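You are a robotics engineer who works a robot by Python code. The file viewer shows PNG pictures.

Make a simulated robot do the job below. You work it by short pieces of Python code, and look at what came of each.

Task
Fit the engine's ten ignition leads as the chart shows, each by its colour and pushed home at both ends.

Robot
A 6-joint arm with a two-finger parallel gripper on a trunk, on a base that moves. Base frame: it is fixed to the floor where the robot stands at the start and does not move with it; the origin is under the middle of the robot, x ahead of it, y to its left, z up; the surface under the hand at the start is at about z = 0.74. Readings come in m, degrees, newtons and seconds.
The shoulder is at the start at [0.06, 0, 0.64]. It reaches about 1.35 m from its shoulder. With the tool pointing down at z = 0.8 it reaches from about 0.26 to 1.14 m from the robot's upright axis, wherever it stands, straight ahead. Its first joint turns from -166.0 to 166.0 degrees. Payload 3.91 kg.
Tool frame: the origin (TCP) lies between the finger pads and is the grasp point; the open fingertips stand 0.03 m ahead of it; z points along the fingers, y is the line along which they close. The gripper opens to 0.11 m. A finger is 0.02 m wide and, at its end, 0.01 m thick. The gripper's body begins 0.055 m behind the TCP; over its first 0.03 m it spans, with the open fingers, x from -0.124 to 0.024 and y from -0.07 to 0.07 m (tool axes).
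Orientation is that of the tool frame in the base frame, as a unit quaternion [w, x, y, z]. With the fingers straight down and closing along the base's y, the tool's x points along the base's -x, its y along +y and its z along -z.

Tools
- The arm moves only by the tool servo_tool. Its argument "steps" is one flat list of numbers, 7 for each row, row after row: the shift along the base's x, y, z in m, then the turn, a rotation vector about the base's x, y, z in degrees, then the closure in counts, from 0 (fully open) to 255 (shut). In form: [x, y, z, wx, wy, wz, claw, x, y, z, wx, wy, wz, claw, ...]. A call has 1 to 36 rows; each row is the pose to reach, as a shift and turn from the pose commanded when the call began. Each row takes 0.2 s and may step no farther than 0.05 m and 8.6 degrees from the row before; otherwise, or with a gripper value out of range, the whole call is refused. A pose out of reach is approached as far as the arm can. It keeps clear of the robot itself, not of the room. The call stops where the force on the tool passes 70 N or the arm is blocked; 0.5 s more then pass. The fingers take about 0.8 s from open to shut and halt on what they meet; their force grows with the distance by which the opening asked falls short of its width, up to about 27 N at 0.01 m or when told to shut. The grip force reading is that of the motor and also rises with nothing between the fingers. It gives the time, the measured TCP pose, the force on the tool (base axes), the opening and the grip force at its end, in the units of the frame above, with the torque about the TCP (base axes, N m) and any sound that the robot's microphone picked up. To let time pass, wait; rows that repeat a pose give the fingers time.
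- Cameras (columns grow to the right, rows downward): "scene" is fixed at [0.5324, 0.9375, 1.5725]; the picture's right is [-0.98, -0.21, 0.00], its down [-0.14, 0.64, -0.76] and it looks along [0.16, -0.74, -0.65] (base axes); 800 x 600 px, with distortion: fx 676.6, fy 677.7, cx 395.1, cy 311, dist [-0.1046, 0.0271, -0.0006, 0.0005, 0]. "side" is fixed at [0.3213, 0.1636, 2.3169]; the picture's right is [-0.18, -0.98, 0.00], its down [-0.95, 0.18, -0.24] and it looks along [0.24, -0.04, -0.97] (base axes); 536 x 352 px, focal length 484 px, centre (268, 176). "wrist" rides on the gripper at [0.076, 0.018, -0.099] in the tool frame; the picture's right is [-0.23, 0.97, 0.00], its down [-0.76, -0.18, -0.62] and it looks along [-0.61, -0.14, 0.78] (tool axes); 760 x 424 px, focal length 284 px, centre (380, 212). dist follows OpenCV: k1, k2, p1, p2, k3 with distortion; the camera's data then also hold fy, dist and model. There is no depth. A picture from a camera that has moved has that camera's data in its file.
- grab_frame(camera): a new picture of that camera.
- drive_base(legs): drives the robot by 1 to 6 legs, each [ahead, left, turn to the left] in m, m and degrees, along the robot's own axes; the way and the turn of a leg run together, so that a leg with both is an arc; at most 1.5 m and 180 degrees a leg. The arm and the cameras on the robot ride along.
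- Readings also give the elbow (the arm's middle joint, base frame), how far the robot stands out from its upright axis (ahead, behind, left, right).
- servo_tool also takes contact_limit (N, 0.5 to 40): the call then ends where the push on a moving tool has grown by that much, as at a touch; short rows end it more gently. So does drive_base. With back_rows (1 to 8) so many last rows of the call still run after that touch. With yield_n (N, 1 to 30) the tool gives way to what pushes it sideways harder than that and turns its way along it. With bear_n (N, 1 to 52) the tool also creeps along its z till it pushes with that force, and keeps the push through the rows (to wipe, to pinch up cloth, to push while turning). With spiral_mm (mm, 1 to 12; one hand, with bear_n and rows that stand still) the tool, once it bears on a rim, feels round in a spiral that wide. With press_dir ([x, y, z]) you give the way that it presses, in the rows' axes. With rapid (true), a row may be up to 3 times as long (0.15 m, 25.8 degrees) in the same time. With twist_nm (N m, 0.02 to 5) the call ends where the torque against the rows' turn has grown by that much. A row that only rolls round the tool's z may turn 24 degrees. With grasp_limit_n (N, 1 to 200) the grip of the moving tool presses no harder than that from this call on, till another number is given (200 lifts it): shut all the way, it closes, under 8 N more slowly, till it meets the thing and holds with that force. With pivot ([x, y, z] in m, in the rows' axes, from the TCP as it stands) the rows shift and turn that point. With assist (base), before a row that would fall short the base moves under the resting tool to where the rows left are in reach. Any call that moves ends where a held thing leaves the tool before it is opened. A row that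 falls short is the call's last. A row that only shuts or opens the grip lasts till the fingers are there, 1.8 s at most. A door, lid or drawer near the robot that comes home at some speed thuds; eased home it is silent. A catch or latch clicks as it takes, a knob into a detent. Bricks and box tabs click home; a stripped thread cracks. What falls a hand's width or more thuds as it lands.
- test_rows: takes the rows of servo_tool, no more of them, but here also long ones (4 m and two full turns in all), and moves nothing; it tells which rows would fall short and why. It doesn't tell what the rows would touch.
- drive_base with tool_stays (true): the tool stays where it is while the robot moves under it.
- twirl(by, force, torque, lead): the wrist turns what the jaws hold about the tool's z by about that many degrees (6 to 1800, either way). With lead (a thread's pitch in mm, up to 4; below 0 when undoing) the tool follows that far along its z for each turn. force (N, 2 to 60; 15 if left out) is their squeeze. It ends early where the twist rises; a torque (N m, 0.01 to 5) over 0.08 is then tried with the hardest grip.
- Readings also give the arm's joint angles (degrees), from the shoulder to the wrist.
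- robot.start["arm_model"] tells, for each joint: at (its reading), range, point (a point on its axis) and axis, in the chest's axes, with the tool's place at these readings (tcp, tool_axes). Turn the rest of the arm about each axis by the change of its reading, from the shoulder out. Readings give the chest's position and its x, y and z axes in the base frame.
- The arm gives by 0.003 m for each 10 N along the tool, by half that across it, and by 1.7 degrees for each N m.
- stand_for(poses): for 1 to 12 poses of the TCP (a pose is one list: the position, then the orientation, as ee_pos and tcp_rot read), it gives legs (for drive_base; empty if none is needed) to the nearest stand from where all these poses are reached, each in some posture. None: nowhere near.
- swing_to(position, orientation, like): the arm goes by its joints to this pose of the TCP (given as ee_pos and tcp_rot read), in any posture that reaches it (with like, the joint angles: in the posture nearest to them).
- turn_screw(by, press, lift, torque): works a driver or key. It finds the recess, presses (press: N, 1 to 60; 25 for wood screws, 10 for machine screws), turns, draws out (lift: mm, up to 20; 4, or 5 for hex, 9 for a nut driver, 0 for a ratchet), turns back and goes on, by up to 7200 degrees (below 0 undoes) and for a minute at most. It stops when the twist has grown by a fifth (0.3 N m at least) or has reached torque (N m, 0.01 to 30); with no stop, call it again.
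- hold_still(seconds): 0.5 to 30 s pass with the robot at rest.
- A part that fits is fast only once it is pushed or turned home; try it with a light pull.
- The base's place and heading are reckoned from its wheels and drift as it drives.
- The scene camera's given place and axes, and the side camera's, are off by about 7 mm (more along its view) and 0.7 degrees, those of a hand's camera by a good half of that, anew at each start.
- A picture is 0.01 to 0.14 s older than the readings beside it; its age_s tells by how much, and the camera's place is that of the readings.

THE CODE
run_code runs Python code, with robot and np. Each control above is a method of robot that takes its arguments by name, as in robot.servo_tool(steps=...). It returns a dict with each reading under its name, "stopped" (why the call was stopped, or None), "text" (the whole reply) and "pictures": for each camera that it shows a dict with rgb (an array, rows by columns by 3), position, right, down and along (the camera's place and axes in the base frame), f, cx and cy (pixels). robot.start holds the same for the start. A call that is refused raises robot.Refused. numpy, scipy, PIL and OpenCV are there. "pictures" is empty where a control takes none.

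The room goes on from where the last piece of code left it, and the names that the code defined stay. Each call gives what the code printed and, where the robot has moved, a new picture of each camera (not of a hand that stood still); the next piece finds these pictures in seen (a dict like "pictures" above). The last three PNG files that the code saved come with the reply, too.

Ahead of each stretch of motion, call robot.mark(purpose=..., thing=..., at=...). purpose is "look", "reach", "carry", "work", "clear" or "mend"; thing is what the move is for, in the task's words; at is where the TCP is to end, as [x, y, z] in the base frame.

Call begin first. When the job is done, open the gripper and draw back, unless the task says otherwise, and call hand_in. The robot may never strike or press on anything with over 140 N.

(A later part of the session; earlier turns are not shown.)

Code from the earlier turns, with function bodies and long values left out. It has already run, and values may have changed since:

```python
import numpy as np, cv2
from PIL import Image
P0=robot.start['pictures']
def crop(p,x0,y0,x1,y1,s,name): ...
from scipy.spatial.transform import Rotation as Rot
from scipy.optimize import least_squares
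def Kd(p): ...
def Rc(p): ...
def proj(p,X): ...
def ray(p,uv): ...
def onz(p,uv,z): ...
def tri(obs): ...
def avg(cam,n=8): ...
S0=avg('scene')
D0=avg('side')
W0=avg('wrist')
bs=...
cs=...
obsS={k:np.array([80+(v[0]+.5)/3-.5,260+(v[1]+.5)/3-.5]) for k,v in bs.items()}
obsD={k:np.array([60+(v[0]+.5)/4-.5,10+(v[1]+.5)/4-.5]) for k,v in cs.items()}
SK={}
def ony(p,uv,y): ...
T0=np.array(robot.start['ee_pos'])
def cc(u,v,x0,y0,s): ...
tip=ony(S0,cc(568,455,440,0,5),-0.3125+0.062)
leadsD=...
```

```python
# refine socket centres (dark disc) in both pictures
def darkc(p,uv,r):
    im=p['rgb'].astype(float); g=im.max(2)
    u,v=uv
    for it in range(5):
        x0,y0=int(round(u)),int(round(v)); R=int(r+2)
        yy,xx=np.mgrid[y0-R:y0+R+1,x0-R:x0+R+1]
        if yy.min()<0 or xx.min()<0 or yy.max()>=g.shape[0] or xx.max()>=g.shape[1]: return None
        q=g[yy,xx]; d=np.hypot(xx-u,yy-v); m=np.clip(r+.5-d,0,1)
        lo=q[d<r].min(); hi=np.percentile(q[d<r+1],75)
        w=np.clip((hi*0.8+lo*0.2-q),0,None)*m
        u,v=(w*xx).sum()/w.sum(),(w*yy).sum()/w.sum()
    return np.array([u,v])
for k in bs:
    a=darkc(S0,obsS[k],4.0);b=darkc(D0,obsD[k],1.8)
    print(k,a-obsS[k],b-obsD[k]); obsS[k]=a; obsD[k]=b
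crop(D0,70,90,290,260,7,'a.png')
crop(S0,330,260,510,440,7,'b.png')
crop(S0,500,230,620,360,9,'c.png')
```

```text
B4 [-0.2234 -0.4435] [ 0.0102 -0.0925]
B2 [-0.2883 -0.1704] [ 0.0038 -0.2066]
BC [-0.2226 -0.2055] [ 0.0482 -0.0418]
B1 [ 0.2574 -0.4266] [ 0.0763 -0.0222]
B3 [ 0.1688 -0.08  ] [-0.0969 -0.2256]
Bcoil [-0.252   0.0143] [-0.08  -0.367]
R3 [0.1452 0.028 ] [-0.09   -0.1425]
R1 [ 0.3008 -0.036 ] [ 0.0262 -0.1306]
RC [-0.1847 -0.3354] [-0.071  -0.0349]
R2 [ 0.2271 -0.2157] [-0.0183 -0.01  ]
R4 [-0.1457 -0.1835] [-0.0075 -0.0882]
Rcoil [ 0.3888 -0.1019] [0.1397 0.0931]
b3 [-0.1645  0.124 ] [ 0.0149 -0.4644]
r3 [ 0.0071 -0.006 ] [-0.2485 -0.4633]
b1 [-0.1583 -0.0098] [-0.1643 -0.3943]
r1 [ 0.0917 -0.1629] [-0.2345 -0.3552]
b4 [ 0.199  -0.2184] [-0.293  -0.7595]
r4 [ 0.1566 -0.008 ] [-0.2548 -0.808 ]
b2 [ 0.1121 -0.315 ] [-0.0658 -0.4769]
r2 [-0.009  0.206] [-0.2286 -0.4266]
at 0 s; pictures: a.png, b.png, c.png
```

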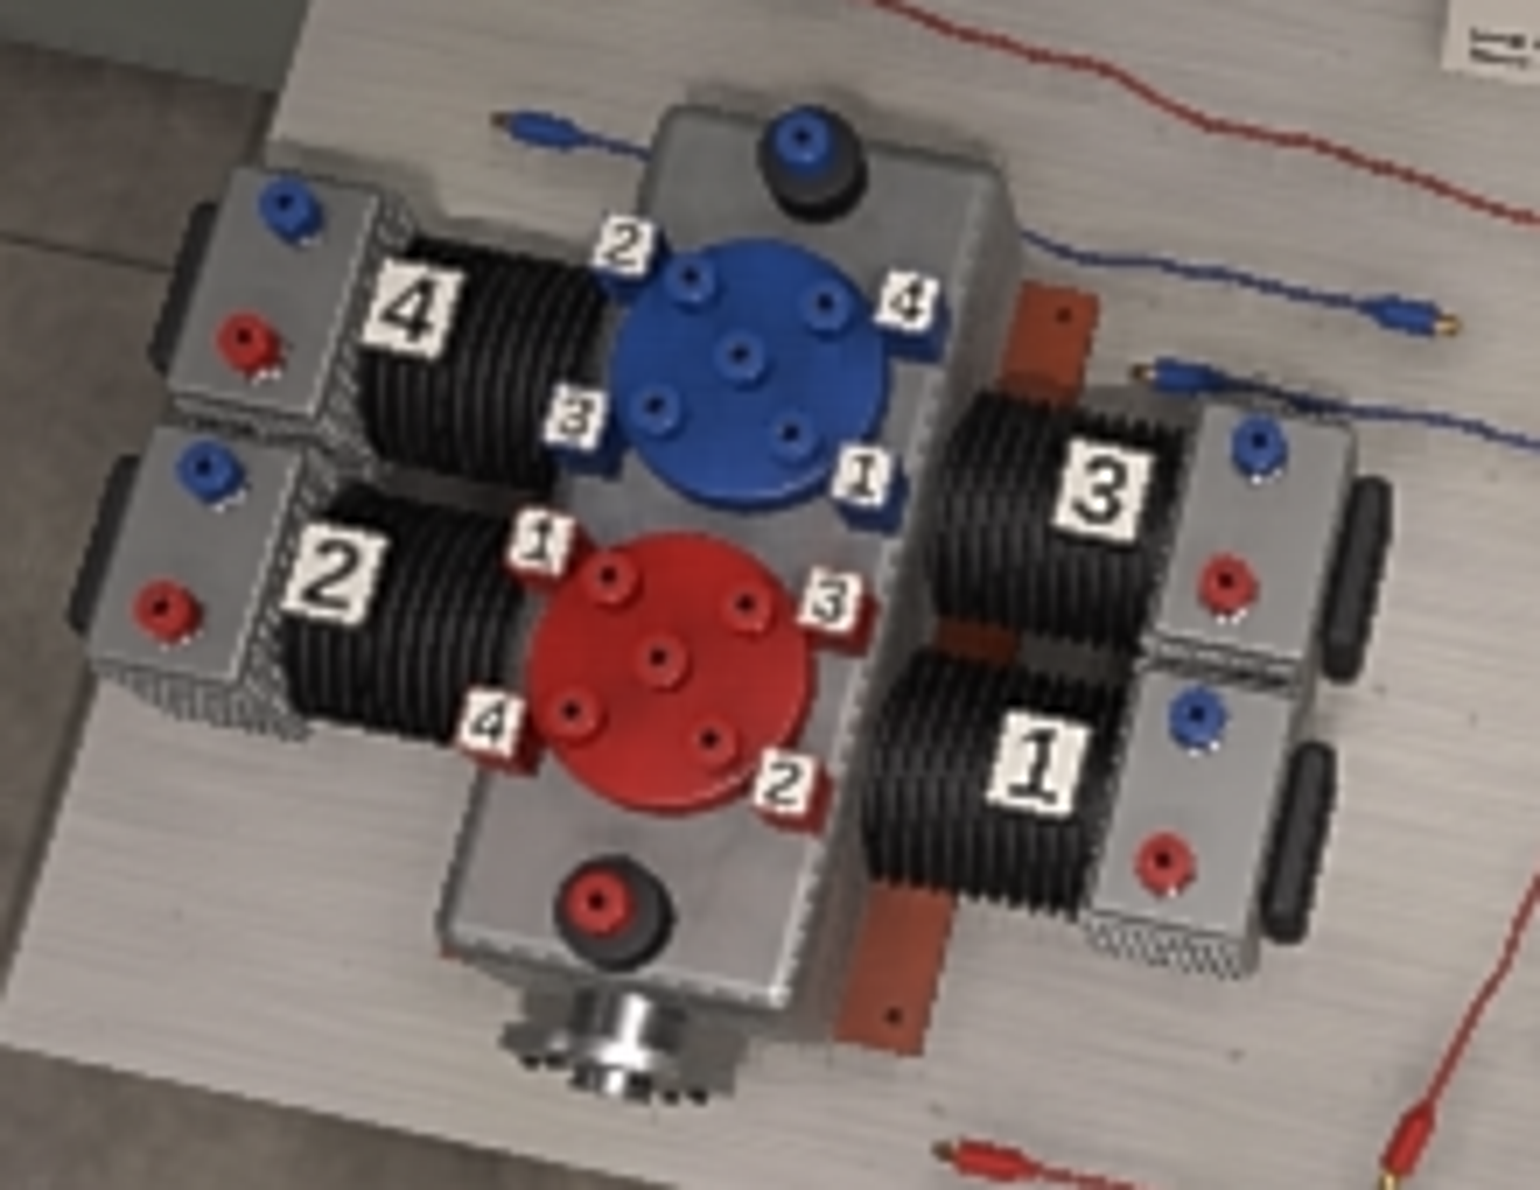

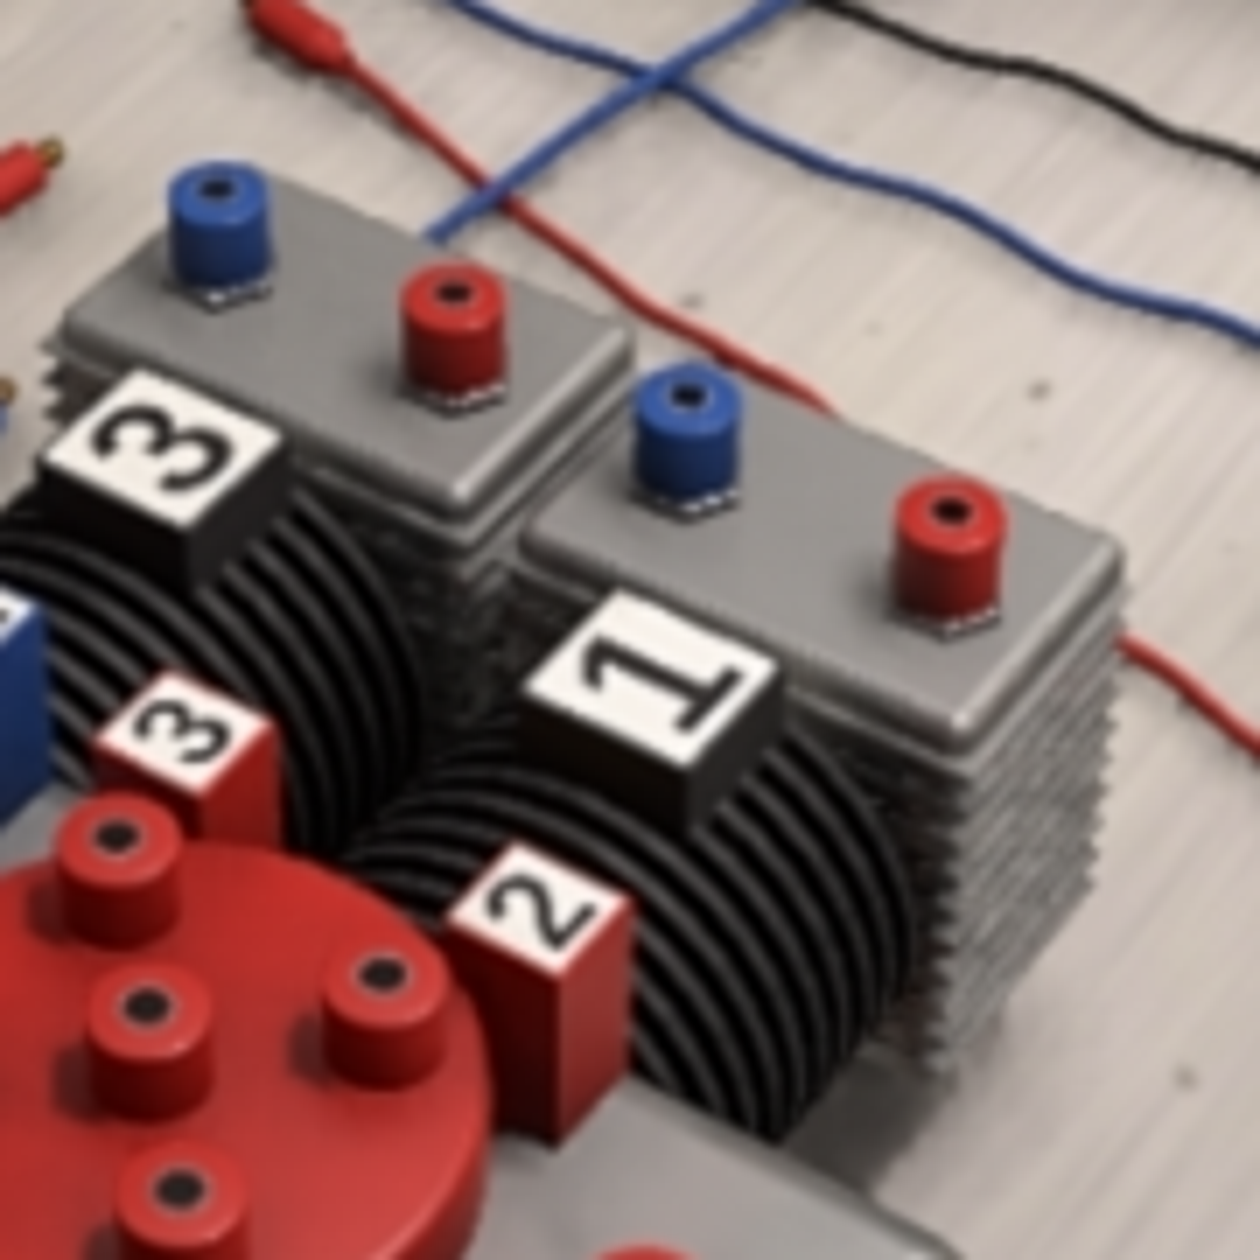

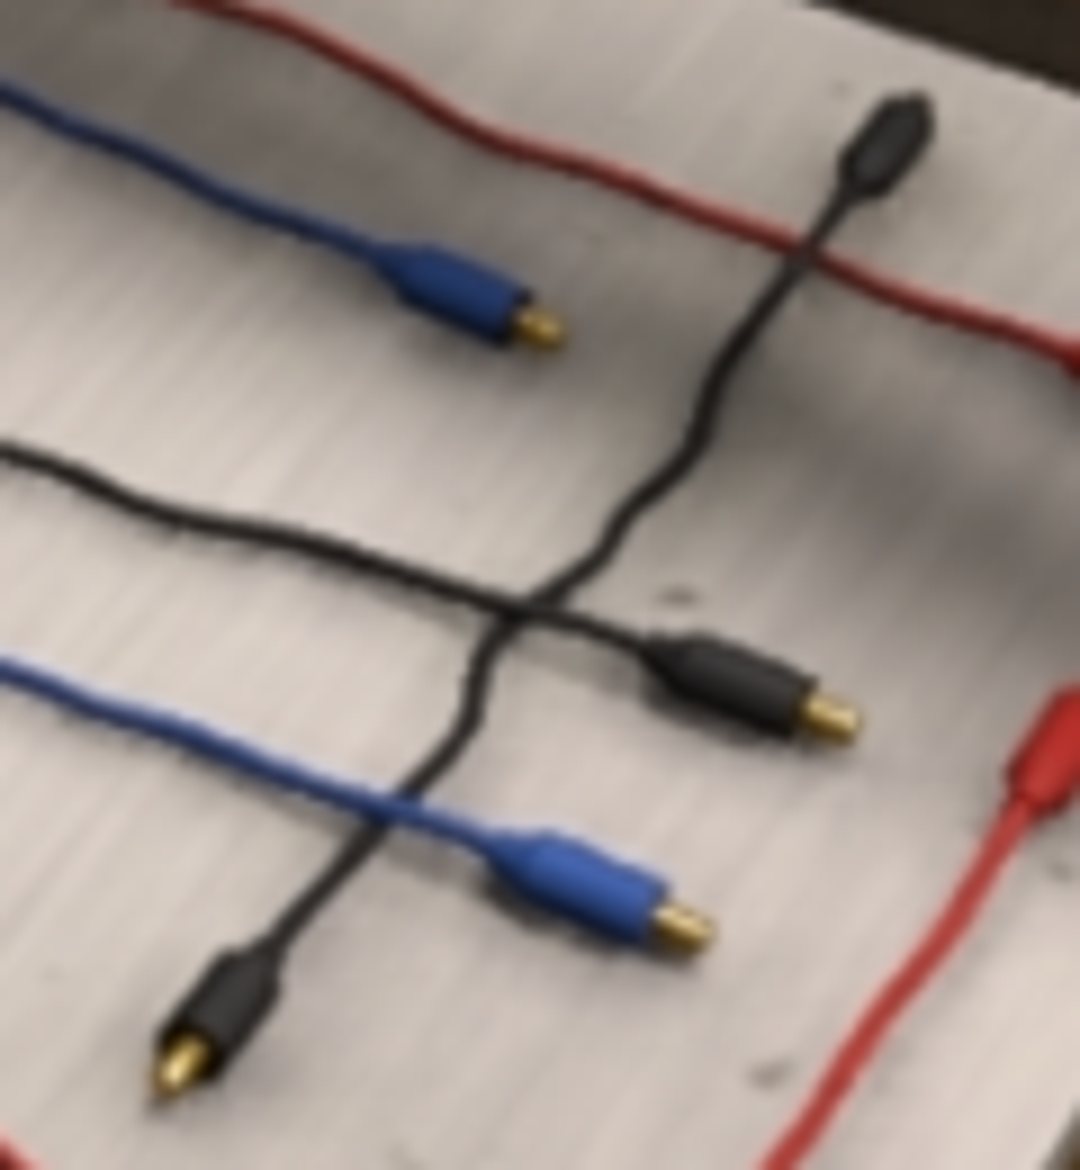

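```python
import copy,pickle
def Rq(q): return Rot.from_quat([q[1],q[2],q[3],q[0]]).as_matrix()
def qR(R):
    x,y,z,w=Rot.from_matrix(R).as_quat(); return [w,x,y,z]
cur=robot.start
def tcp(r=None):
    r=r or cur; return np.array(r['ee_pos'],float),Rq(r['tcp_rot'])
def adj(p,d,wrist=False):
    q=dict(p); R=Rc(p)
    # d: shift in camera axes (m), turn in camera axes (rad)
    q['position']=np.array(p['position'])+R.T@d[:3]
    R2=Rot.from_rotvec(d[3:6]).as_matrix()@R
    q['right'],q['down'],q['along']=R2; return q
OBS=[]  # (name, cam, picture, uv, sigma)
for k in bs: OBS+= [(k,'scene',S0,obsS[k],.3),(k,'side',D0,obsD[k],.25)]
s4=lambda u,v:cc(u,v,330,170,4); d4=lambda u,v:cc(u,v,60,10,4); w3=lambda u,v:cc(u,v,280,0,3)
# body centres of plugs (z = table + radius)
pl={'rA0':((724,1213),(604,983),None),'rA1':((1152,571),(1143,1097),None),'kA0':((779,687),(959,915),None),
'kB0':((1004,543),(1135,1009),None),'kB1':((358,309),(1189,584),(502,491)),'bA0':((938,635),(1039,992),None),'bA1':((166,313),(1135,485),(549,603)),
'rB0':((829,855),(845,972),None),'rB1':((168,374),(1076,512),(628,571)),'bB0':((881,370),(1272,905),None),'rC0':((1196,412),(1316,1097),None),
'bC1':((509,319),(1217,675),(482,381)),'rC1':((495,117),None,(174,505)),'bB1':(None,(1416,428),(215,675))}
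def colorw(im,c):
    im=im.astype(float);r,g,b=im[...,0],im[...,1],im[...,2];s=r+g+b+30
    if c=='r': return np.clip(((r-np.maximum(g,b))/s-0.04)/0.28,0,1)
    if c=='b': return np.clip(((b-r)/s+0.02)/0.28,0,1)
    return np.clip((150-im.max(2))/90,0,1)
def blobc(p,uv,c,r):
    w=colorw(p['rgb'],c);yy,xx=np.mgrid[:w.shape[0],:w.shape[1]];u,v=uv
    for i in range(10):
        m=w*np.exp(-((xx-u)**2+(yy-v)**2)/(2*r*r));u,v=(m*xx).sum()/m.sum(),(m*yy).sum()/m.sum()
    return np.array([u,v])
for k,(a,b,c) in pl.items():
    for cam,p,uv,f in(('scene',S0,a,s4),('side',D0,b,d4),('wrist',W0,c,w3)):
        if uv is None: continue
        u=f(*uv);d=np.linalg.norm(onz(p,u,.748)-p['position']);u2=blobc(p,u,k[0],0.013*p['f']/d)
        OBS.append(('P'+k,cam,p,u2,.6))
OBS.append(('b3','wrist',W0,darkc(W0,w3(1378,562),3.5),.4))
OBS+=[('Ts1','wrist',W0,w3(830,164),.5),('Ts1','scene',S0,s4(594,582),.5),('Ts2','wrist',W0,w3(778,354),.5),('Ts2','scene',S0,s4(395,532),.5),('Ts3','wrist',W0,w3(174,235),.5),('Ts3','scene',S0,s4(752,208),.5)]
FIX=[('scene',S0,T0+np.array([0,0.062,-0.03]),cc(568,455,440,0,5),1.0)]
lay={}
for D,u0,names in(('B',1,{'4':(1,-1),'2':(1,1),'1':(-1,-1),'3':(-1,1),'C':(0,0)}),('R',-1,{'3':(1,-1),'1':(1,1),'2':(-1,-1),'4':(-1,1),'C':(0,0)})):
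    for n,o in names.items(): lay[D+n]=(u0,o)
CAL={'scene':np.zeros(6),'side':np.zeros(6),'wrist':np.zeros(6)}
PTS={}
def BA(verbose=True):
    global ZT
    names=sorted({o[0] for o in OBS}); idx={n:i for i,n in enumerate(names)}
    for n in names:
        if n not in PTS:
            ob=[(adj(o[2],CAL[o[1]]),o[3]) for o in OBS if o[0]==n]
            PTS[n]=tri(ob)[0] if len(ob)>1 else onz(*ob[0],.745)
    x0=np.r_[CAL['scene'],CAL['side'],CAL['wrist'],.74,.94,.91,np.concatenate([PTS[n] for n in names])]
    groups={}
    for j,o in enumerate(OBS): groups.setdefault(id(o[2]),[]).append(j)
    def res(x,split=False):
        C={'scene':x[:6],'side':x[6:12],'wrist':x[12:18]};zt,zd,zh=x[18:21];X=x[21:].reshape(-1,3)
        e=np.zeros((len(OBS),2))
        for js in groups.values():
            o=OBS[js[0]];e[js]=proj(adj(o[2],C[o[1]]),X[[idx[OBS[j][0]] for j in js]])-np.array([OBS[j][3] for j in js])
        if split: return e
        r=[(e/np.array([o[4] for o in OBS])[:,None]).ravel()]
        for cam,p,Xf,uv,s in FIX: r.append((proj(adj(p,C[cam]),Xf)[0]-uv)/s)
        for cam,k in(('scene',1),('side',1),('wrist',.55)): r.append(C[cam]/(k*np.r_[.005,.005,.009,[np.radians(.5)]*3]))
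        z=[(zt-ZT0[0])/ZT0[1]]
        for n in names:
            h=X[idx[n],2]
            if n[0]=='P': z.append((h-zt-.0075)/.0007)
            elif n[0]=='T': z.append((h-zt)/.0003)
            elif n in lay: z.append((h-zd)/.0002)
            elif len(n)==2 and n[0] in'rb': z.append((h-zh)/.0002)
        r.append(z);return np.concatenate(r)
    s=least_squares(res,x0,x_scale=.001,loss='soft_l1',f_scale=2);x=s.x
    CAL.update(scene=x[:6],side=x[6:12],wrist=x[12:18]);ZT=x[18]
    for n in names: PTS[n]=x[21:].reshape(-1,3)[idx[n]]
    e=res(x,True)
    if verbose:
        for c in CAL: print(c,CAL[c][:3]*1000,np.degrees(CAL[c][3:]))
        print('z',x[18:21],'cost',s.cost,'n',len(OBS))
        for o,q in zip(OBS,e):
            if np.abs(q).max()>2.5*o[4]: print('  off',o[0],o[1],q)
    return s
ZT0=(.74,.005)
s=BA()
cal=lambda p,cam:adj(p,CAL[cam])
E0=(PTS['BC']+PTS['RC'])/2;E0[2]=0
d=(PTS['b3']-PTS['r1']+PTS['b4']-PTS['r2']+PTS['Bcoil']-PTS['Rcoil']);yaw=np.arctan2(d[1],d[0]);print(E0,np.degrees(yaw))
RE=Rot.from_euler('z',yaw).as_matrix()
toE=lambda X:(np.array(X)-E0)@RE
frE=lambda X:np.array(X)@RE.T+E0
for k in bs: print(k,PTS[k],toE(PTS[k]))
S=cal(S0,'scene');D=cal(D0,'side')
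b3_=lambda u,v:cc(u,v,80,260,3); d7=lambda u,v:cc(u,v,70,90,7); s7=lambda u,v:cc(u,v,330,260,7)
for n,a,b in[('lab R2',s7(542,908),d7(785,783)),('lab 1',s7(652,680),d7(1038,762)),('head1 in',s7(960,725),d7(1092,908)),('head1 out',s7(1118,548),d7(1245,925)),('case fl',b3_(960,790),d7(447,935)),('case fr',b3_(1155,540),d7(783,995)),
 ('chart tl',np.array([201,124.]),d4(906,47)),('chart tr',np.array([351.5,53]),d4(1483,152)),('chart bl',np.array([274,279.]),d4(865,357)),('chart br',np.array([401,185.]),d4(1360,455))]:
    X,e=tri([(S,a),(D,b)]);print(n,toE(X),e)
for uv in [(281,128),(37,915),(1548,368)]: print('corner',toE(onz(D,d4(*uv),ZT)))
print(toE(onz(S,(675,260),ZT)))
```

```text
scene [3.1918 1.8085 8.0626] [-0.5596  0.281   0.1415]
side [ 1.4424 -2.1208 -5.204 ] [-0.5365 -0.2564  0.0203]
wrist [1.5186 5.6986 2.3654] [ 0.3387  0.0046 -0.4174]
z [0.7357 0.9414 0.9114] cost 10.388825302679518 n 79
[0.7683 0.3704 0.    ] -22.227439725913147
B4 [0.848  0.3055 0.9414] [ 0.0983 -0.0299  0.9414]
B2 [0.8705 0.3609 0.9414] [0.0982 0.0299 0.9414]
BC [0.8315 0.3446 0.9414] [0.0683 0.     0.9414]
B1 [0.7926 0.3282 0.9414] [ 0.0384 -0.0298  0.9414]
B3 [0.8152 0.3834 0.9414] [0.0385 0.0298 0.9414]
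Bcoil [0.9282 0.3051 0.9355] [0.1728 0.0001 0.9355]
R3 [0.7213 0.3572 0.9414] [-0.0385 -0.0299  0.9414]
R1 [0.7439 0.4125 0.9414] [-0.0385  0.0298  0.9414]
RC [0.705  0.3962 0.9414] [-0.0683 -0.      0.9414]
R2 [0.6661 0.3799 0.9414] [-0.0982 -0.0298  0.9414]
R4 [0.6887 0.435  0.9414] [-0.0981  0.0297  0.9414]
Rcoil [0.6081 0.4358 0.9357] [-0.173  -0.0001  0.9357]
b3 [0.762  0.1318 0.9114] [ 0.0845 -0.2232  0.9114]
r3 [0.7025 0.1564 0.9114] [ 0.0201 -0.2229  0.9114]
b1 [0.6467 0.179  0.9114] [-0.0401 -0.2232  0.9114]
r1 [0.5872 0.2035 0.9114] [-0.1045 -0.223   0.9114]
b4 [0.9494 0.5374 0.9114] [0.1045 0.2232 0.9114]
r4 [0.8899 0.5616 0.9113] [0.0403 0.223  0.9113]
b2 [0.8339 0.5845 0.9114] [-0.0202  0.2231  0.9114]
r2 [0.7744 0.6089 0.9114] [-0.0846  0.2231  0.9114]
lab R2 [-0.1091 -0.0641  0.9352] [array([-0.1, -0. ]), array([0. , 0.1])]
lab 1 [-0.0719 -0.1599  0.8958] [array([-0.3, -0.1]), array([0. , 0.1])]
head1 in [-0.126  -0.195   0.8839] [array([0.6, 0.2]), array([-0. , -0.3])]
head1 out [-0.1229 -0.2616  0.8824] [array([-1.6, -0.6]), array([0.1, 0.8])]
case fl [-0.193   0.0731  0.8816] [array([0.9, 0.3]), array([-0. , -0.4])]
case fr [-0.1908 -0.0747  0.8814] [array([-0.8, -0.3]), array([0. , 0.3])]
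chart tl [ 0.4447 -0.26    1.0778] [array([-0.3, -0.1]), array([0.1, 0.2])]
chart tr [ 0.4471 -0.6809  1.0752] [array([-0.7, -0.3]), array([0.1, 0.5])]
chart bl [ 0.3204 -0.2608  0.8001] [array([-0.7, -0.2]), array([0.1, 0.4])]
chart br [ 0.3207 -0.6839  0.798 ] [array([-0., -0.]), array([0., 0.])]
corner [0.4609 0.3098 0.7357]
corner [-0.2712  0.3098  0.7357]
corner [ 0.4627 -0.8488  0.7357]
[-0.2703 -0.8489  0.7357]
at 0 s; pictures: none, as the robot has not moved
```

```python
from scipy.interpolate import CubicSpline,PchipInterpolator
U=RE[:,0].copy();V=RE[:,1].copy();Z=np.array([0,0,1.])
unit=lambda v:np.array(v,float)/np.linalg.norm(v)
SH=np.array([0.063,0.0,0.638]);HEAD=0.0
L1=0.5953;L2=np.hypot(.539,.1058);A2=np.arctan2(.1058,.539);LW=0.205;EL5=np.radians(6.28)
def rx(a):c,s=np.cos(a),np.sin(a);return np.array([[1,0,0],[0,c,-s],[0,s,c]])
def ry(a):c,s=np.cos(a),np.sin(a);return np.array([[c,0,s],[0,1,0],[-s,0,c]])
def rz(a):c,s=np.cos(a),np.sin(a);return np.array([[c,-s,0],[s,c,0],[0,0,1]])
RT=ry(np.pi/2)  # tool z along link x
LIM=np.array([[-164,164],[-84,118],[2,147],[-164,164],[-115,115],[-172,172.]])
def fk(q,full=False):
    a=np.radians(q);R1=rz(HEAD-a[0]);t2=a[1]+np.radians(4.28);t3=t2+a[2]-np.radians(88.14)
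    el=SH+R1@ry(t2)@[0,0,L1];W=el+R1@ry(t3-A2)@[L2,0,0]
    R=R1@ry(t3-EL5)@rx(a[3])@ry(a[4])@rx(a[5])@RT
    p=W+R[:,2]*LW
    return (p,R,el,W) if full else (p,R)
def ik(p,R):
    W=p-R[:,2]*LW;d=W-SH;r=np.hypot(d[0],d[1]);Dd=np.linalg.norm(d)
    c=(L1*L1+Dd*Dd-L2*L2)/(2*L1*Dd)
    if abs(c)>1: return []
    a0=HEAD-np.arctan2(d[1],d[0]);t2=np.arctan2(r,d[2])-np.arccos(c)
    e=np.array([r-L1*np.sin(t2),d[2]-L1*np.cos(t2)]);t3=A2-np.arctan2(e[1],e[0])
    M=(rz(HEAD-a0)@ry(t3-EL5)).T@R@RT.T;out=[]
    for s in(1,-1):
        b=s*np.arccos(np.clip(M[0,0],-1,1));a=np.arctan2(s*M[1,0],-s*M[2,0]);g=np.arctan2(s*M[0,1],s*M[0,2])
        out.append(np.degrees([a0,t2-np.radians(4.28),t3-t2+np.radians(88.14),a,b,g]))
    return out
def jm(q): return np.min(np.minimum(q-LIM[:,0],LIM[:,1]-q))
def qnow(): j=cur['joint angles'];return np.array([j[0],j[1],j[3],j[4],j[5],j[6]])
print(qnow(),ik(*tcp()),fk(qnow()))
# room, in engine axes
BOX=[];CYL=[]
def box(n,u0,u1,v0,v1,z0,z1):BOX.append((n,np.array([(u0+u1)/2,(v0+v1)/2,(z0+z1)/2]),np.abs([(u1-u0)/2,(v1-v0)/2,(z1-z0)/2])))
box('table',-.271,.462,-.849,.31,.66,ZT);box('case',-.2,.2,-.08,.08,.74,.887);box('flange',-.25,-.2,-.05,.05,.775,.875);box('plate',-.17,.17,-.11,.11,.73,.745)
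box('wall',.49,1,-2,2,0,3);box('bench',-.4,.5,-2,-.9,.6,.83);box('foot',.30,.46,-.66,-.28,.73,.755)
for n,uc,s in(('1',-.0723,-1),('3',.0523,-1),('2',-.0523,1),('4',.0723,1)):
    box('head'+n,uc-.06,uc+.06,s*.188,s*.263,.765,.888);box('cover'+n,uc-.045,uc+.045,s*.26,s*.279,.785,.868)
    box('barrel'+n,uc-.056,uc+.056,s*.08,s*.19,.77,.86);box('barrel'+n,uc-.035,uc+.035,s*.08,s*.19,.77,.881);box('lab'+n,uc-.02,uc+.02,s*.14,s*.18,.87,.896)
for u0 in(.0683,-.0683):
    CYL.append(('dist',u0,0,.063,.927));CYL.append(('coil',np.sign(u0)*.173,0,.023,.92))
    for a in(1,-1):
        for b in(1,-1):box('post',u0+a*.041-.012,u0+a*.041+.012,b*.052,b*.076,.88,.936)
DONE=[]
def sdf(X,plugs=True):
    X=toE(X);ds=[];ns=[]
    for n,c,h in BOX:
        q=np.abs(X-c)-h;ds.append(np.linalg.norm(np.maximum(q,0),axis=1)+np.minimum(q.max(1),0));ns.append(n)
    cy=list(CYL)+[(k,*toE(PTS[k])[:2],.0115,PTS[k][2]) for k in bs]+([('plug'+k,*toE(PTS[k])[:2],.008,PTS[k][2]+.038) for k in DONE] if plugs else [])
    for n,u,v,r,z in cy:
        q=np.c_[np.hypot(X[:,0]-u,X[:,1]-v)-r,X[:,2]-z];ds.append(np.linalg.norm(np.maximum(q,0),axis=1)+np.minimum(q.max(1),0));ns.append(n)
    t=unit([.126,0,.277]);nn=np.array([t[2],0,-t[0]]);Y=X-[.383,-.472,.938]
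    q=np.abs(np.c_[Y@t,Y[:,1],Y@nn-.03])-[.155,.213,.03];ds.append(np.linalg.norm(np.maximum(q,0),axis=1)+np.minimum(q.max(1),0));ns.append('chart')
    ds=np.array(ds);return ds.min(0),np.array(ns)[ds.argmin(0)]
def bpts(x0,x1,y0,y1,z0,z1,st=.016):
    g=[np.linspace(a,b,max(2,int(np.ceil(abs(b-a)/st))+1)) for a,b in((x0,x1),(y0,y1),(z0,z1))]
    P=np.array(np.meshgrid(*g,indexing='ij')).reshape(3,-1).T
    m=np.zeros(len(P),bool)
    for i in range(3): m|=(P[:,i]==g[i][0])|(P[:,i]==g[i][-1])
    return P[m]
HB={'body':bpts(-.024,.024,-.066,.066,-.055,-.10),'blk':bpts(-.046,-.024,-.03,.03,-.057,-.10,.03),'copper':bpts(-.125,-.083,-.045,.045,-.055,-.17,.02)}
HP=np.vstack(list(HB.values())+[[[.084,.02,-.109],[.09,.021,-.118],[.06,.015,-.135]],[[0,0,-.12],[0,0,-.16],[0,0,-.205]]])
HR=np.r_[np.zeros(len(HP)-6),.023,.021,.015,.042,.048,.066]
HN=np.array(sum([[k]*len(v) for k,v in HB.items()],[])+['cam']*3+['wrist']*3)
def fing(w):
    P=[]
    for z,t in((.03,.009),(.02,.011),(.01,.012),(0,.014),(-.012,.019),(-.025,.022),(-.04,.024),(-.055,.024)):
        for x in(-.01,0,.01):
            for s in(1,-1):P+=[[x,s*w/2,z],[x,s*(w/2+t),z]]
    return np.array(P)
def clear(p,R,q=None,w=.03):
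    d,n=sdf(HP@R.T+p);d=d-HR;i=d.argmin();best=(d[i],HN[i]+'/'+n[i])
    if q is not None:
        _,_,el,W=fk(q,True);t=np.linspace(0,1,14)[:,None]
        d,n=sdf(np.vstack([SH+(el-SH)*t,el+(W-el)*t]));d=d-np.r_[[.075]*14,[.06]*14];i=d.argmin()
        if d[i]<best[0]:best=(d[i],'arm/'+n[i])
    d,n=sdf(fing(w)@R.T+p);i=d.argmin()
    return round(best[0],4),str(best[1]),round(d[i],4),str(n[i])
def gR(a,n,phi,cam=1):
    a=unit(a);n=unit(n-a*(n@a));f=np.radians(phi);z=a*np.cos(f)+n*np.sin(f);x=cam*(n*np.cos(f)-a*np.sin(f));return np.c_[x,np.cross(z,x),z]
azv=lambda al:U*np.cos(np.radians(al))+V*np.sin(np.radians(al))
def scan(k,phi,cam=1,sg=.012):
    for al in range(-180,180,15):
        R=gR(-Z,azv(al),phi,cam);p=PTS[k]+Z*sg-R[:,2]*.03
        for q in ik(p,R):
            if jm(q)>3: print(k,al,np.round(q),clear(p,R,q))
scan('B2',42)
LE={k:[onz(D,d4(*uv),ZT+.008) for uv in v] for k,v in leadsD.items()}
for k,(a,b) in LE.items():
    for i,(T,O) in enumerate(((a,b),(b,a))):
        ax=unit(T-O);R=gR(ax,-Z,42);p=T-ax*.026-R[:,2]*.03
        print(k,i,toE(T)[:2],[(np.round(q),clear(p,R,q)[:2]) for q in ik(p,R) if jm(q)>3])
```

```text
[ 35.2  -4.3  88.1   0.   96.1 -35.2] [array([ 35.2285,  -4.003 ,  88.1811,   0.0277,  96.1216, -35.2256]), array([  35.2285,   -4.003 ,   88.1811, -179.9723,  -96.1216,  144.7744])] (array([ 0.5039, -0.311 ,  1.1347]), array([[-1.    ,  0.    ,  0.0034],
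       [-0.    ,  1.    , -0.0024],
       [-0.0034, -0.0024, -1.    ]]))
B2 -60 [-33.  37.  53. -39. 107. -70.] (np.float64(0.037), 'copper/lab4', np.float64(0.0075), 'B2')
B2 -60 [ -33.   37.   53.  141. -107.  110.] (np.float64(0.037), 'copper/lab4', np.float64(0.0075), 'B2')
B2 -45 [-34.  32.  62. -41.  95. -79.] (np.float64(0.0205), 'copper/post', np.float64(0.0075), 'B2')
B2 -45 [-34.  32.  62. 139. -95. 101.] (np.float64(0.0205), 'copper/post', np.float64(0.0075), 'B2')
B2 -30 [-34.  27.  69. -42.  83. -88.] (np.float64(0.0063), 'copper/post', np.float64(0.0075), 'B2')
B2 -30 [-34.  27.  69. 138. -83.  92.] (np.float64(0.0063), 'copper/post', np.float64(0.0075), 'B2')
B2 -15 [-34.  23.  76. -42.  71. -98.] (np.float64(0.0009), 'copper/R1', np.float64(0.0075), 'B2')
B2 -15 [-34.  23.  76. 138. -71.  82.] (np.float64(0.0009), 'copper/R1', np.float64(0.0075), 'B2')
B2 0 [ -32.   19.   82.  -40.   59. -110.] (np.float64(0.0009), 'copper/R1', np.float64(0.0075), 'B2')
B2 0 [-32.  19.  82. 140. -59.  70.] (np.float64(0.0009), 'copper/R1', np.float64(0.0075), 'B2')
B2 15 [ -30.   16.   86.  -33.   48. -126.] (np.float64(-0.0064), 'copper/R3', np.float64(0.0075), 'B2')
B2 15 [-30.  16.  86. 147. -48.  54.] (np.float64(-0.0064), 'copper/R3', np.float64(0.0075), 'B2')
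B2 30 [ -28.   14.   88.  -21.   39. -148.] (np.float64(-0.0038), 'copper/R3', np.float64(0.0075), 'B2')
B2 30 [-28.  14.  88. 159. -39.  32.] (np.float64(-0.0038), 'copper/R3', np.float64(0.0075), 'B2')
B2 60 [-21.  14.  89.  18.  38. 153.] (np.float64(0.0013), 'copper/post', np.float64(0.0075), 'B2')
B2 75 [-18.  16.  86.  32.  46. 130.] (np.float64(0.0172), 'copper/post', np.float64(0.0075), 'B2')
B2 75 [ -18.   16.   86. -148.  -46.  -50.] (np.float64(0.0172), 'copper/post', np.float64(0.0075), 'B2')
B2 90 [-16.  19.  82.  39.  57. 113.] (np.float64(0.0279), 'copper/post', np.float64(0.0075), 'B2')
B2 90 [ -16.   19.   82. -141.  -57.  -67.] (np.float64(0.0279), 'copper/post', np.float64(0.0075), 'B2')
B2 105 [-15.  22.  77.  42.  69. 100.] (np.float64(0.0263), 'copper/post', np.float64(0.0075), 'B2')
B2 105 [ -15.   22.   77. -138.  -69.  -80.] (np.float64(0.0263), 'copper/post', np.float64(0.0075), 'B2')
B2 120 [-14.  27.  71.  42.  81.  90.] (np.float64(0.03), 'copper/post', np.float64(0.0075), 'B2')
B2 120 [ -14.   27.   71. -138.  -81.  -90.] (np.float64(0.03), 'copper/post', np.float64(0.0075), 'B2')
B2 135 [-14.  31.  63.  41.  93.  81.] (np.float64(0.0395), 'copper/post', np.float64(0.0075), 'B2')
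B2 135 [ -14.   31.   63. -139.  -93.  -99.] (np.float64(0.0395), 'copper/post', np.float64(0.0075), 'B2')
B2 150 [-15.  36.  55.  39. 104.  72.] (np.float64(0.0376), 'copper/Bcoil', np.float64(0.0075), 'B2')
B2 150 [ -15.   36.   55. -141. -104. -108.] (np.float64(0.0376), 'copper/Bcoil', np.float64(0.0075), 'B2')
rA 0 [-0.231  -0.1357] [(array([ -22.,   -9.,  141.,   74.,   34., -106.]), (np.float64(0.0156), 'cam/table')), (array([ -22.,   -9.,  141., -106.,  -34.,   74.]), (np.float64(0.0156), 'cam/table'))]
rA 1 [-0.2304 -0.6254] []
kA 0 [-0.1209 -0.4035] [(array([  21.,   -8.,  140.,   56.,   64., -124.]), (np.float64(0.0156), 'cam/table')), (array([  21.,   -8.,  140., -124.,  -64.,   56.]), (np.float64(0.0156), 'cam/table'))]
kA 1 [-0.1138 -0.8232] [(array([ 24.,  -8., 140., -57.,  62., 122.]), (np.float64(0.0156), 'cam/table')), (array([ 24.,  -8., 140., 123., -62., -58.]), (np.float64(0.0156), 'cam/table'))]
kB 0 [-0.1893 -0.5838] []
kB 1 [ 0.2215 -0.5663] [(array([ 18.,   5., 127., -47.,   1.,  48.]), (np.float64(0.0156), 'cam/table')), (array([  18.,    5.,  127.,  133.,   -1., -132.]), (np.float64(0.0156), 'cam/table'))]
bA 0 [-0.1911 -0.5049] []
bA 1 [ 0.301  -0.5071] [(array([ 13.,  12., 117., -65.,   8.,  71.]), (np.float64(0.0156), 'cam/table')), (array([  13.,   12.,  117.,  115.,   -8., -109.]), (np.float64(0.0156), 'cam/table'))]
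rB 0 [-0.2071 -0.3413] [(array([  -1.,    5.,  126.,   28.,   90., -152.]), (np.float64(0.0156), 'cam/table')), (array([  -1.,    5.,  126., -152.,  -90.,   28.]), (np.float64(0.0156), 'cam/table'))]
rB 1 [ 0.2668 -0.469 ] [(array([  4.,  12., 118., -73.,  25.,  95.]), (np.float64(0.0156), 'cam/table')), (array([  4.,  12., 118., 107., -25., -85.]), (np.float64(0.0156), 'cam/table'))]
bB 0 [-0.0835 -0.6759] []
bB 1 [ 0.4041 -0.7418] [(array([ 31.,  21., 105.,   4.,   7.,  -4.]), (np.float64(-0.0108), 'body/chart'))]
rC 0 [-0.2302 -0.7332] []
rC 1 [ 0.2504 -0.7797] [(array([ 37.,   9., 121.,  72.,   7., -78.]), (np.float64(0.0156), 'cam/table')), (array([  37.,    9.,  121., -108.,   -7.,  102.]), (np.float64(0.0156), 'cam/table'))]
bC 0 [ 0.1549 -0.1411] [(array([  -0.,   19.,  107.,   62.,   49., -105.]), (np.float64(-0.0301), 'body/head3')), (array([  -0.,   19.,  107., -118.,  -49.,   75.]), (np.float64(-0.0301), 'body/head3'))]
bC 1 [ 0.1195 -0.6303] [(array([  7.,  16., 111., -46.,  78., 130.]), (np.float64(0.0156), 'cam/table')), (array([  7.,  16., 111., 134., -78., -50.]), (np.float64(0.0156), 'cam/table'))]
bD 0 [0.2194 0.2023] [(array([-18.,  41.,  70.,  51.,  46., -79.]), (np.float64(-0.0581), 'arm/post')), (array([ -18.,   41.,   70., -129.,  -46.,  101.]), (np.float64(-0.0581), 'arm/post'))]
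bD 1 [ 0.2118 -0.2897] [(array([-13.,  36.,  80., -37.,  96., 133.]), (np.float64(-0.0436), 'wrist/case')), (array([-13.,  36.,  80., 143., -96., -47.]), (np.float64(-0.0436), 'wrist/case'))]
rD 0 [0.3343 0.1076] [(array([-10.,  43.,  67.,  50.,  47., -78.]), (np.float64(-0.0058), 'arm/b3')), (array([ -10.,   43.,   67., -130.,  -47.,  102.]), (np.float64(-0.0058), 'arm/b3'))]
rD 1 [ 0.2669 -0.3794] [(array([ -6.,  37.,  77., -37.,  97., 132.]), (np.float64(-0.0187), 'body/chart')), (array([ -6.,  37.,  77., 143., -97., -48.]), (np.float64(-0.0187), 'body/chart'))]
at 0 s; pictures: none, as the robot has not moved
```

```python
def over(p,lines,x0,y0,x1,y1,s,name,dots=None):
    im=np.array(Image.fromarray(p['rgb'][y0:y1,x0:x1]).resize(((x1-x0)*s,(y1-y0)*s),Image.BICUBIC))
    for L in lines:
        uv=(proj(p,L)+.5-[x0,y0])*s-.5
        cv2.polylines(im,[np.round(uv*8).astype(np.int32)],False,(0,255,0),1,cv2.LINE_AA,3)
    if dots is not None:
        for uv in (proj(p,dots)+.5-[x0,y0])*s-.5: cv2.drawMarker(im,tuple(int(round(t)) for t in uv),(0,255,0),cv2.MARKER_CROSS,9,1)
    Image.fromarray(im).save(name)
def flines(p,R,w): return [np.array([[.01,s*w/2,-.02],[.01,s*w/2,.03],[-.01,s*w/2,.03],[-.01,s*w/2,-.02]])@R.T+p for s in(1,-1)]
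over(cal(W0,'wrist'),flines(*tcp(),.1098),200,90,600,260,4,'a.png')
cnt=lambda w:float(np.clip(255*(1-w/.11),0,255))
GRIP=0.0
def near(p,R,q0):
    s=ik(p,R)
    if not s: return None
    best=None
    for q in s:
        q=q.copy();q[[3,5]]=q0[[3,5]]+(q[[3,5]]-q0[[3,5]]+180)%360-180
        if best is None or np.abs(q-q0).sum()<np.abs(best-q0).sum():best=q
    return best
def resample(P,Rs,vp=.04,vr=7.5,ease=True,Q=None):
    dp=np.linalg.norm(np.diff(P,axis=0),axis=1);dr=np.degrees((Rs[1:]*Rs[:-1].inv()).magnitude())
    c=np.maximum(dp/vp,dr/vr)
    if Q is not None: c=np.maximum(c,np.abs(np.diff(Q,axis=0)).max(1)/11)
    s=np.r_[0,np.cumsum(c+1e-9)];Ls=s[-1]
    n=int(np.ceil(Ls+(1.4 if ease else 0)));w=np.ones(n)
    if ease and n>3: w[0]=.5;w[-1]=.35;w[-2]=.75
    t=np.cumsum(w)/w.sum()*Ls
    return np.interp(t,s,np.arange(len(P)))
from scipy.spatial.transform import Slerp
def torows(P,Rs,f,g):
    p0,R0=tcp();N=np.arange(len(P));sl=Slerp(N,Rs);rows=[]
    for i,t in enumerate(f):
        t=min(t,len(P)-1);p=np.array([np.interp(t,N,P[:,j]) for j in range(3)]);R=sl(t).as_matrix()
        gg=g(t/(len(P)-1)) if callable(g) else g
        rows.append(np.r_[p-p0,np.degrees(Rot.from_matrix(R@R0.T).as_rotvec()),gg])
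    return np.array(rows)
def path(keys,g=None,mode='cart',vp=.04,vr=7.5,off=(0,0,.03),w=.03,show=True,ease=True,qend=None):
    """keys: TCP poses (p,R). The fingertip point follows a smooth curve; the turn goes by slerp ('cart') or by the wrist joints ('joint')."""
    g=GRIP if g is None else g;off=np.array(off);K=[tcp()]+list(keys)
    G=np.array([p+R@off for p,R in K]);RK=Rot.from_matrix([R for p,R in K])
    d=np.maximum(np.linalg.norm(np.diff(G,axis=0),axis=1)/vp,np.degrees((RK[1:]*RK[:-1].inv()).magnitude())/vr)+1e-6
    q0=near(*K[0],qnow())
    if mode=='joint':
        QK=[q0]
        for i,(p,R) in enumerate(K[1:]):
            c=[q for q in ik(p,R) if jm(q)>0]
            ref=QK[-1] if qend is None or qend[i] is None else np.array(qend[i])
            QK.append(min(c,key=lambda q:np.abs(q-ref).sum()))
        QK=np.array(QK);d=np.maximum(d,np.abs(np.diff(QK,axis=0)).max(1)/9)
    t=np.r_[0,np.cumsum(d)];tt=np.linspace(0,t[-1],161)
    Gs=PchipInterpolator(t,G)(tt)
    Rs=Rot.from_matrix([fk(q)[1] for q in PchipInterpolator(t,QK)(tt)]) if mode=='joint' else Slerp(t,RK)(np.minimum(tt,t[-1]))
    P=Gs-Rs.apply(off);Q=[];q=q0
    for p,R in zip(P,Rs.as_matrix()):
        q=near(p,R,q)
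        if q is None: raise ValueError('out of reach %s'%toE(p))
        Q.append(q)
    Q=np.array(Q);f=resample(P,Rs,vp,vr,ease,Q);rows=torows(P,Rs,f,g)
    if show:
        cl=[clear(P[i],Rs[i].as_matrix(),Q[i],w) for i in range(0,161,4)]
        i=int(np.argmin([c[0] for c in cl]));j=int(np.argmin([c[2] for c in cl]))
        print('rows',len(rows),'joint margin %.0f'%min(jm(q) for q in Q),'min|J6| %.0f'%np.abs(Q[:,4]).min(),'end',np.round(Q[-1]),'hand %.3f %s @%d%%'%(cl[i][0],cl[i][1],i*2.5),'fingers %.3f %s @%d%%'%(cl[j][2],cl[j][3],j*2.5))
    return rows
def test(rows):
    r=robot.test_rows(steps=[float(x) for x in rows[:36].ravel()]);print(r['text'])
LOG=[]
def run(rows,**kw):
    global cur,GRIP
    rows=np.array(rows,float)
    while len(rows):
        n=len(rows) if len(rows)<=36 else (len(rows)+1)//2
        part,rows=rows[:n],rows[n:].copy()
        cur=robot.servo_tool(steps=[float(x) for x in part.ravel()],**kw);GRIP=part[-1,6];LOG.append(cur)
        if cur['stopped']: break
        if len(rows):
            rows[:,:3]-=part[-1,:3];rows[:,3:6]=np.degrees((Rot.from_rotvec(np.radians(rows[:,3:6]))*Rot.from_rotvec(np.radians(part[-1,3:6])).inv()).as_rotvec())
    known=('t:','ee_pos','tcp_rot','ft_','gripper_w','grip_f','joint a','elbow','robot x','stands','chest')
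    ex=[l for l in cur['text'].split('\n') if not l.startswith(known)]
    p,R=tcp();print('t',cur['t'],'tip(E)',toE(p+R[:,2]*.03),'F',cur['ft_force'],'T',cur['ft_torque'],'w',cur['gripper_width'],'gf',cur['grip_force'],'q',qnow(),'stopped',cur['stopped'],ex)
    return cur
def tpose(T,ax,phi=42,sg=.026,n=-Z,cam=1,back=0):
    R=gR(ax,n,phi,cam);return T-unit(ax)*sg-R[:,2]*(.03+back),R
# axis of bC's right plug from the start pictures
Wc=cal(W0,'wrist')
Ta=onz(Wc,cc(228,303,410,100,14),ZT+.008);Tb=onz(Wc,cc(590,447,410,100,14),ZT+.008);ax=unit(Ta-Tb);print(toE(Ta),toE(Tb),np.linalg.norm(Ta-Tb),ax@RE,toE(PTS['PbC1']))
pg,Rg=tpose(Ta,ax);pre=(pg-Rg[:,2]*.03+Z*.04,Rg)
rows=path([pre],g=lambda s:cnt(.11-.065*min(1,s*1.3)),mode='joint',qend=[[7,16,111,-46,78,130]]);test(rows)
```

```text
[ 0.1189 -0.6306  0.7437] [ 0.1303 -0.5799  0.7437] 0.052027179277412024 [-0.2192 -0.9757  0.    ] [ 0.1254 -0.5996  0.7434]
rows 20 joint margin 19 min|J6| 89 end [  6.  16. 104. -41.  89. 131.] hand 0.076 cam/table @100% fingers 0.061 table @100%
every row is in reach
at 0 s; pictures: scene, wrist, side, a.png
```

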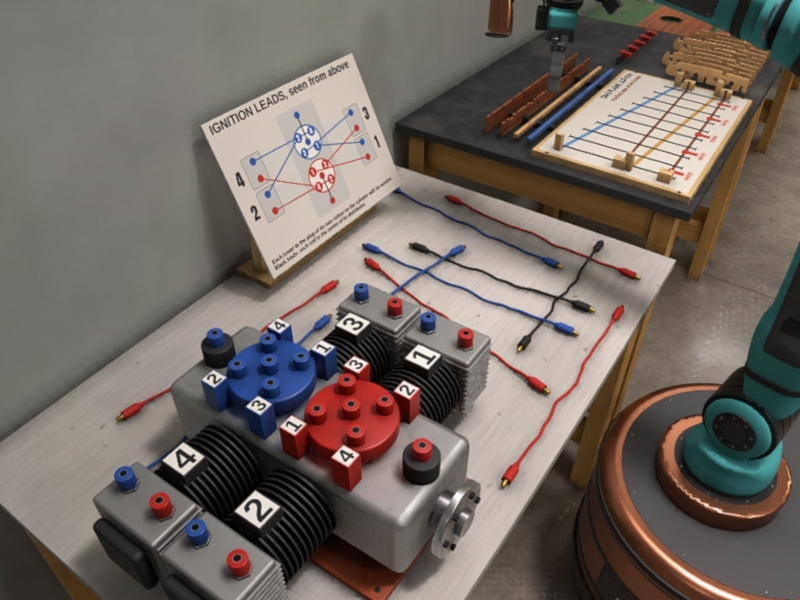

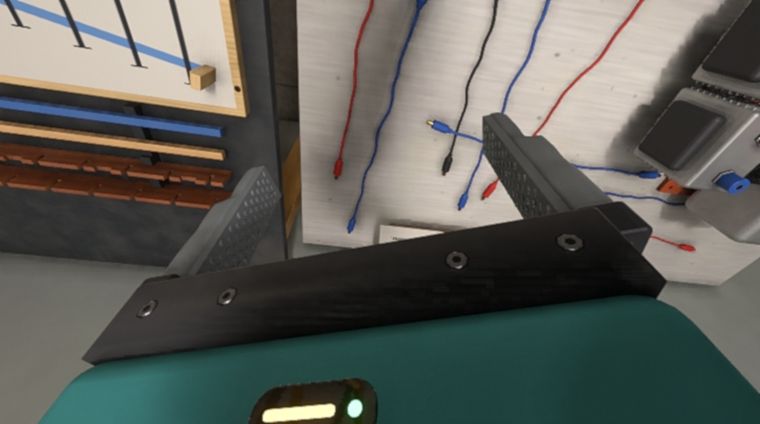

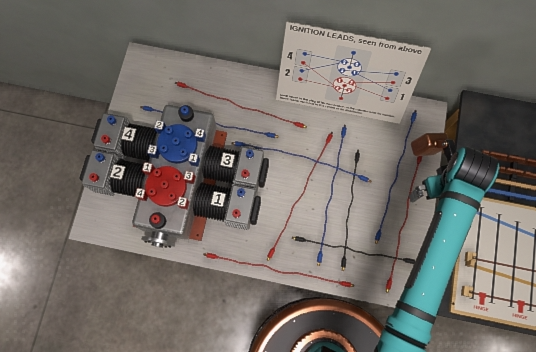

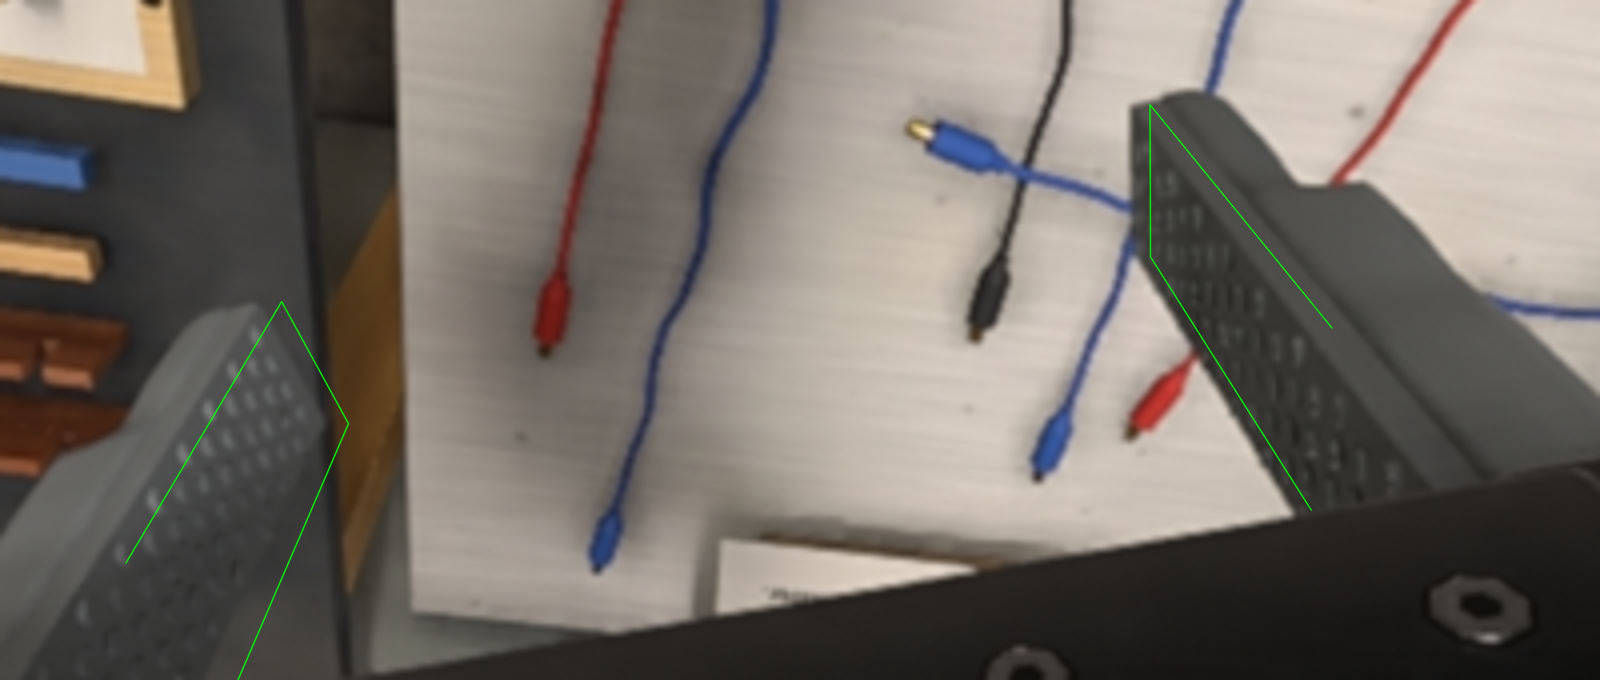

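```python
p0,R0=tcp()
for X,uv in(((.01,.0549,.03),(1131,105)),((-.01,.0549,.03),(1132,252)),((.01,-.0549,.03),(255,304)),((-.01,-.0549,.03),(325,418))):
    FIX.append(('wrist',W0,p0+R0@X,cc(*uv,200,90,4),.8))
def reframe():
    global E0,RE,U,V,yaw,S,D
    E0=(PTS['BC']+PTS['RC'])/2;E0[2]=0
    d=(PTS['b3']-PTS['r1']+PTS['b4']-PTS['r2']+PTS['Bcoil']-PTS['Rcoil']);yaw=np.arctan2(d[1],d[0])
    RE=Rot.from_euler('z',yaw).as_matrix();U=RE[:,0].copy();V=RE[:,1].copy();S=cal(S0,'scene');D=cal(D0,'side')
    BOX[0]=('table',np.array([.0955,-.2695,ZT-.04]),np.array([.3665,.5795,.04]));print('E0',E0,np.degrees(yaw))
BA();reframe()
Wc=cal(W0,'wrist')
Ta=onz(Wc,cc(228,303,410,100,14),ZT+.008);Tb=onz(Wc,cc(590,447,410,100,14),ZT+.008);ax=unit(Ta-Tb);print(toE(Ta),ax@RE)
pg,Rg=tpose(Ta,ax);pre=(pg-Rg[:,2]*.03+Z*.04,Rg)
rows=path([pre],g=lambda s:cnt(.11-.065*min(1,s*1.3)),mode='joint',qend=[[7,16,111,-46,78,130]])
robot.mark(purpose='reach',thing='blue ignition lead, first plug',at=[float(x) for x in pg])
run(rows)
def pics(n=4):
    global Wp,Sp,Dp,Wr,Sr,Dr
    Wr=avg('wrist',n);Sr=avg('scene',n);Dr=avg('side',n);Wp=cal(Wr,'wrist');Sp=cal(Sr,'scene');Dp=cal(Dr,'side')
pics()
def around(p,X,r,s,name,lines=(),dots=None):
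    u,v=np.round(proj(p,X)[0]).astype(int);H,W=p['rgb'].shape[:2]
    x0=int(np.clip(u-r,0,W-2*r));y0=int(np.clip(v-r,0,max(0,H-2*r)));over(p,lines,x0,y0,x0+2*r,min(H,y0+2*r),s,name,dots);print(name,'crop',x0,y0,s);return lambda u,v:cc(u,v,x0,y0,s)
ca=around(Wp,Ta-ax*.025,70,7,'a.png',dots=[Ta,Tb])
cb=around(Sp,tcp()[0],110,5,'b.png',lines=flines(*tcp(),cur['gripper_width']),dots=(HP@tcp()[1].T+tcp()[0])[-6:])
```

```text
scene [3.4174 2.1519 8.0015] [-0.5485  0.3227  0.1661]
side [ 1.4091 -2.1797 -2.9439] [-0.537  -0.1863  0.0522]
wrist [3.9817 5.5923 3.5167] [ 0.3608 -0.0877 -0.4136]
z [0.7369 0.942  0.912 ] cost 14.018113891006553 n 79
E0 [0.7682 0.3717 0.    ] -22.17911250945243
[ 0.1185 -0.629   0.7449] [-0.2193 -0.9757  0.    ]
rows 20 joint margin 19 min|J6| 89 end [  6.  16. 104. -41.  89. 131.] hand 0.076 cam/table @100% fingers 0.061 table @100%
t 5.2 tip(E) [ 0.1259 -0.5818  0.8079] F [0.2, -0.2, -0.4] T [0.01, -0.02, -0.01] w 0.0451 gf 0.0 q [  5.8  16.  103.6 -40.6  89.3 130.7] stopped None ["joints allow a turn about the tool's z of: [40.0, -300.0]"]
a.png crop 291 0 7
b.png crop 335 115 5
at 5 s; pictures: scene, wrist, side, a.png, b.png
```

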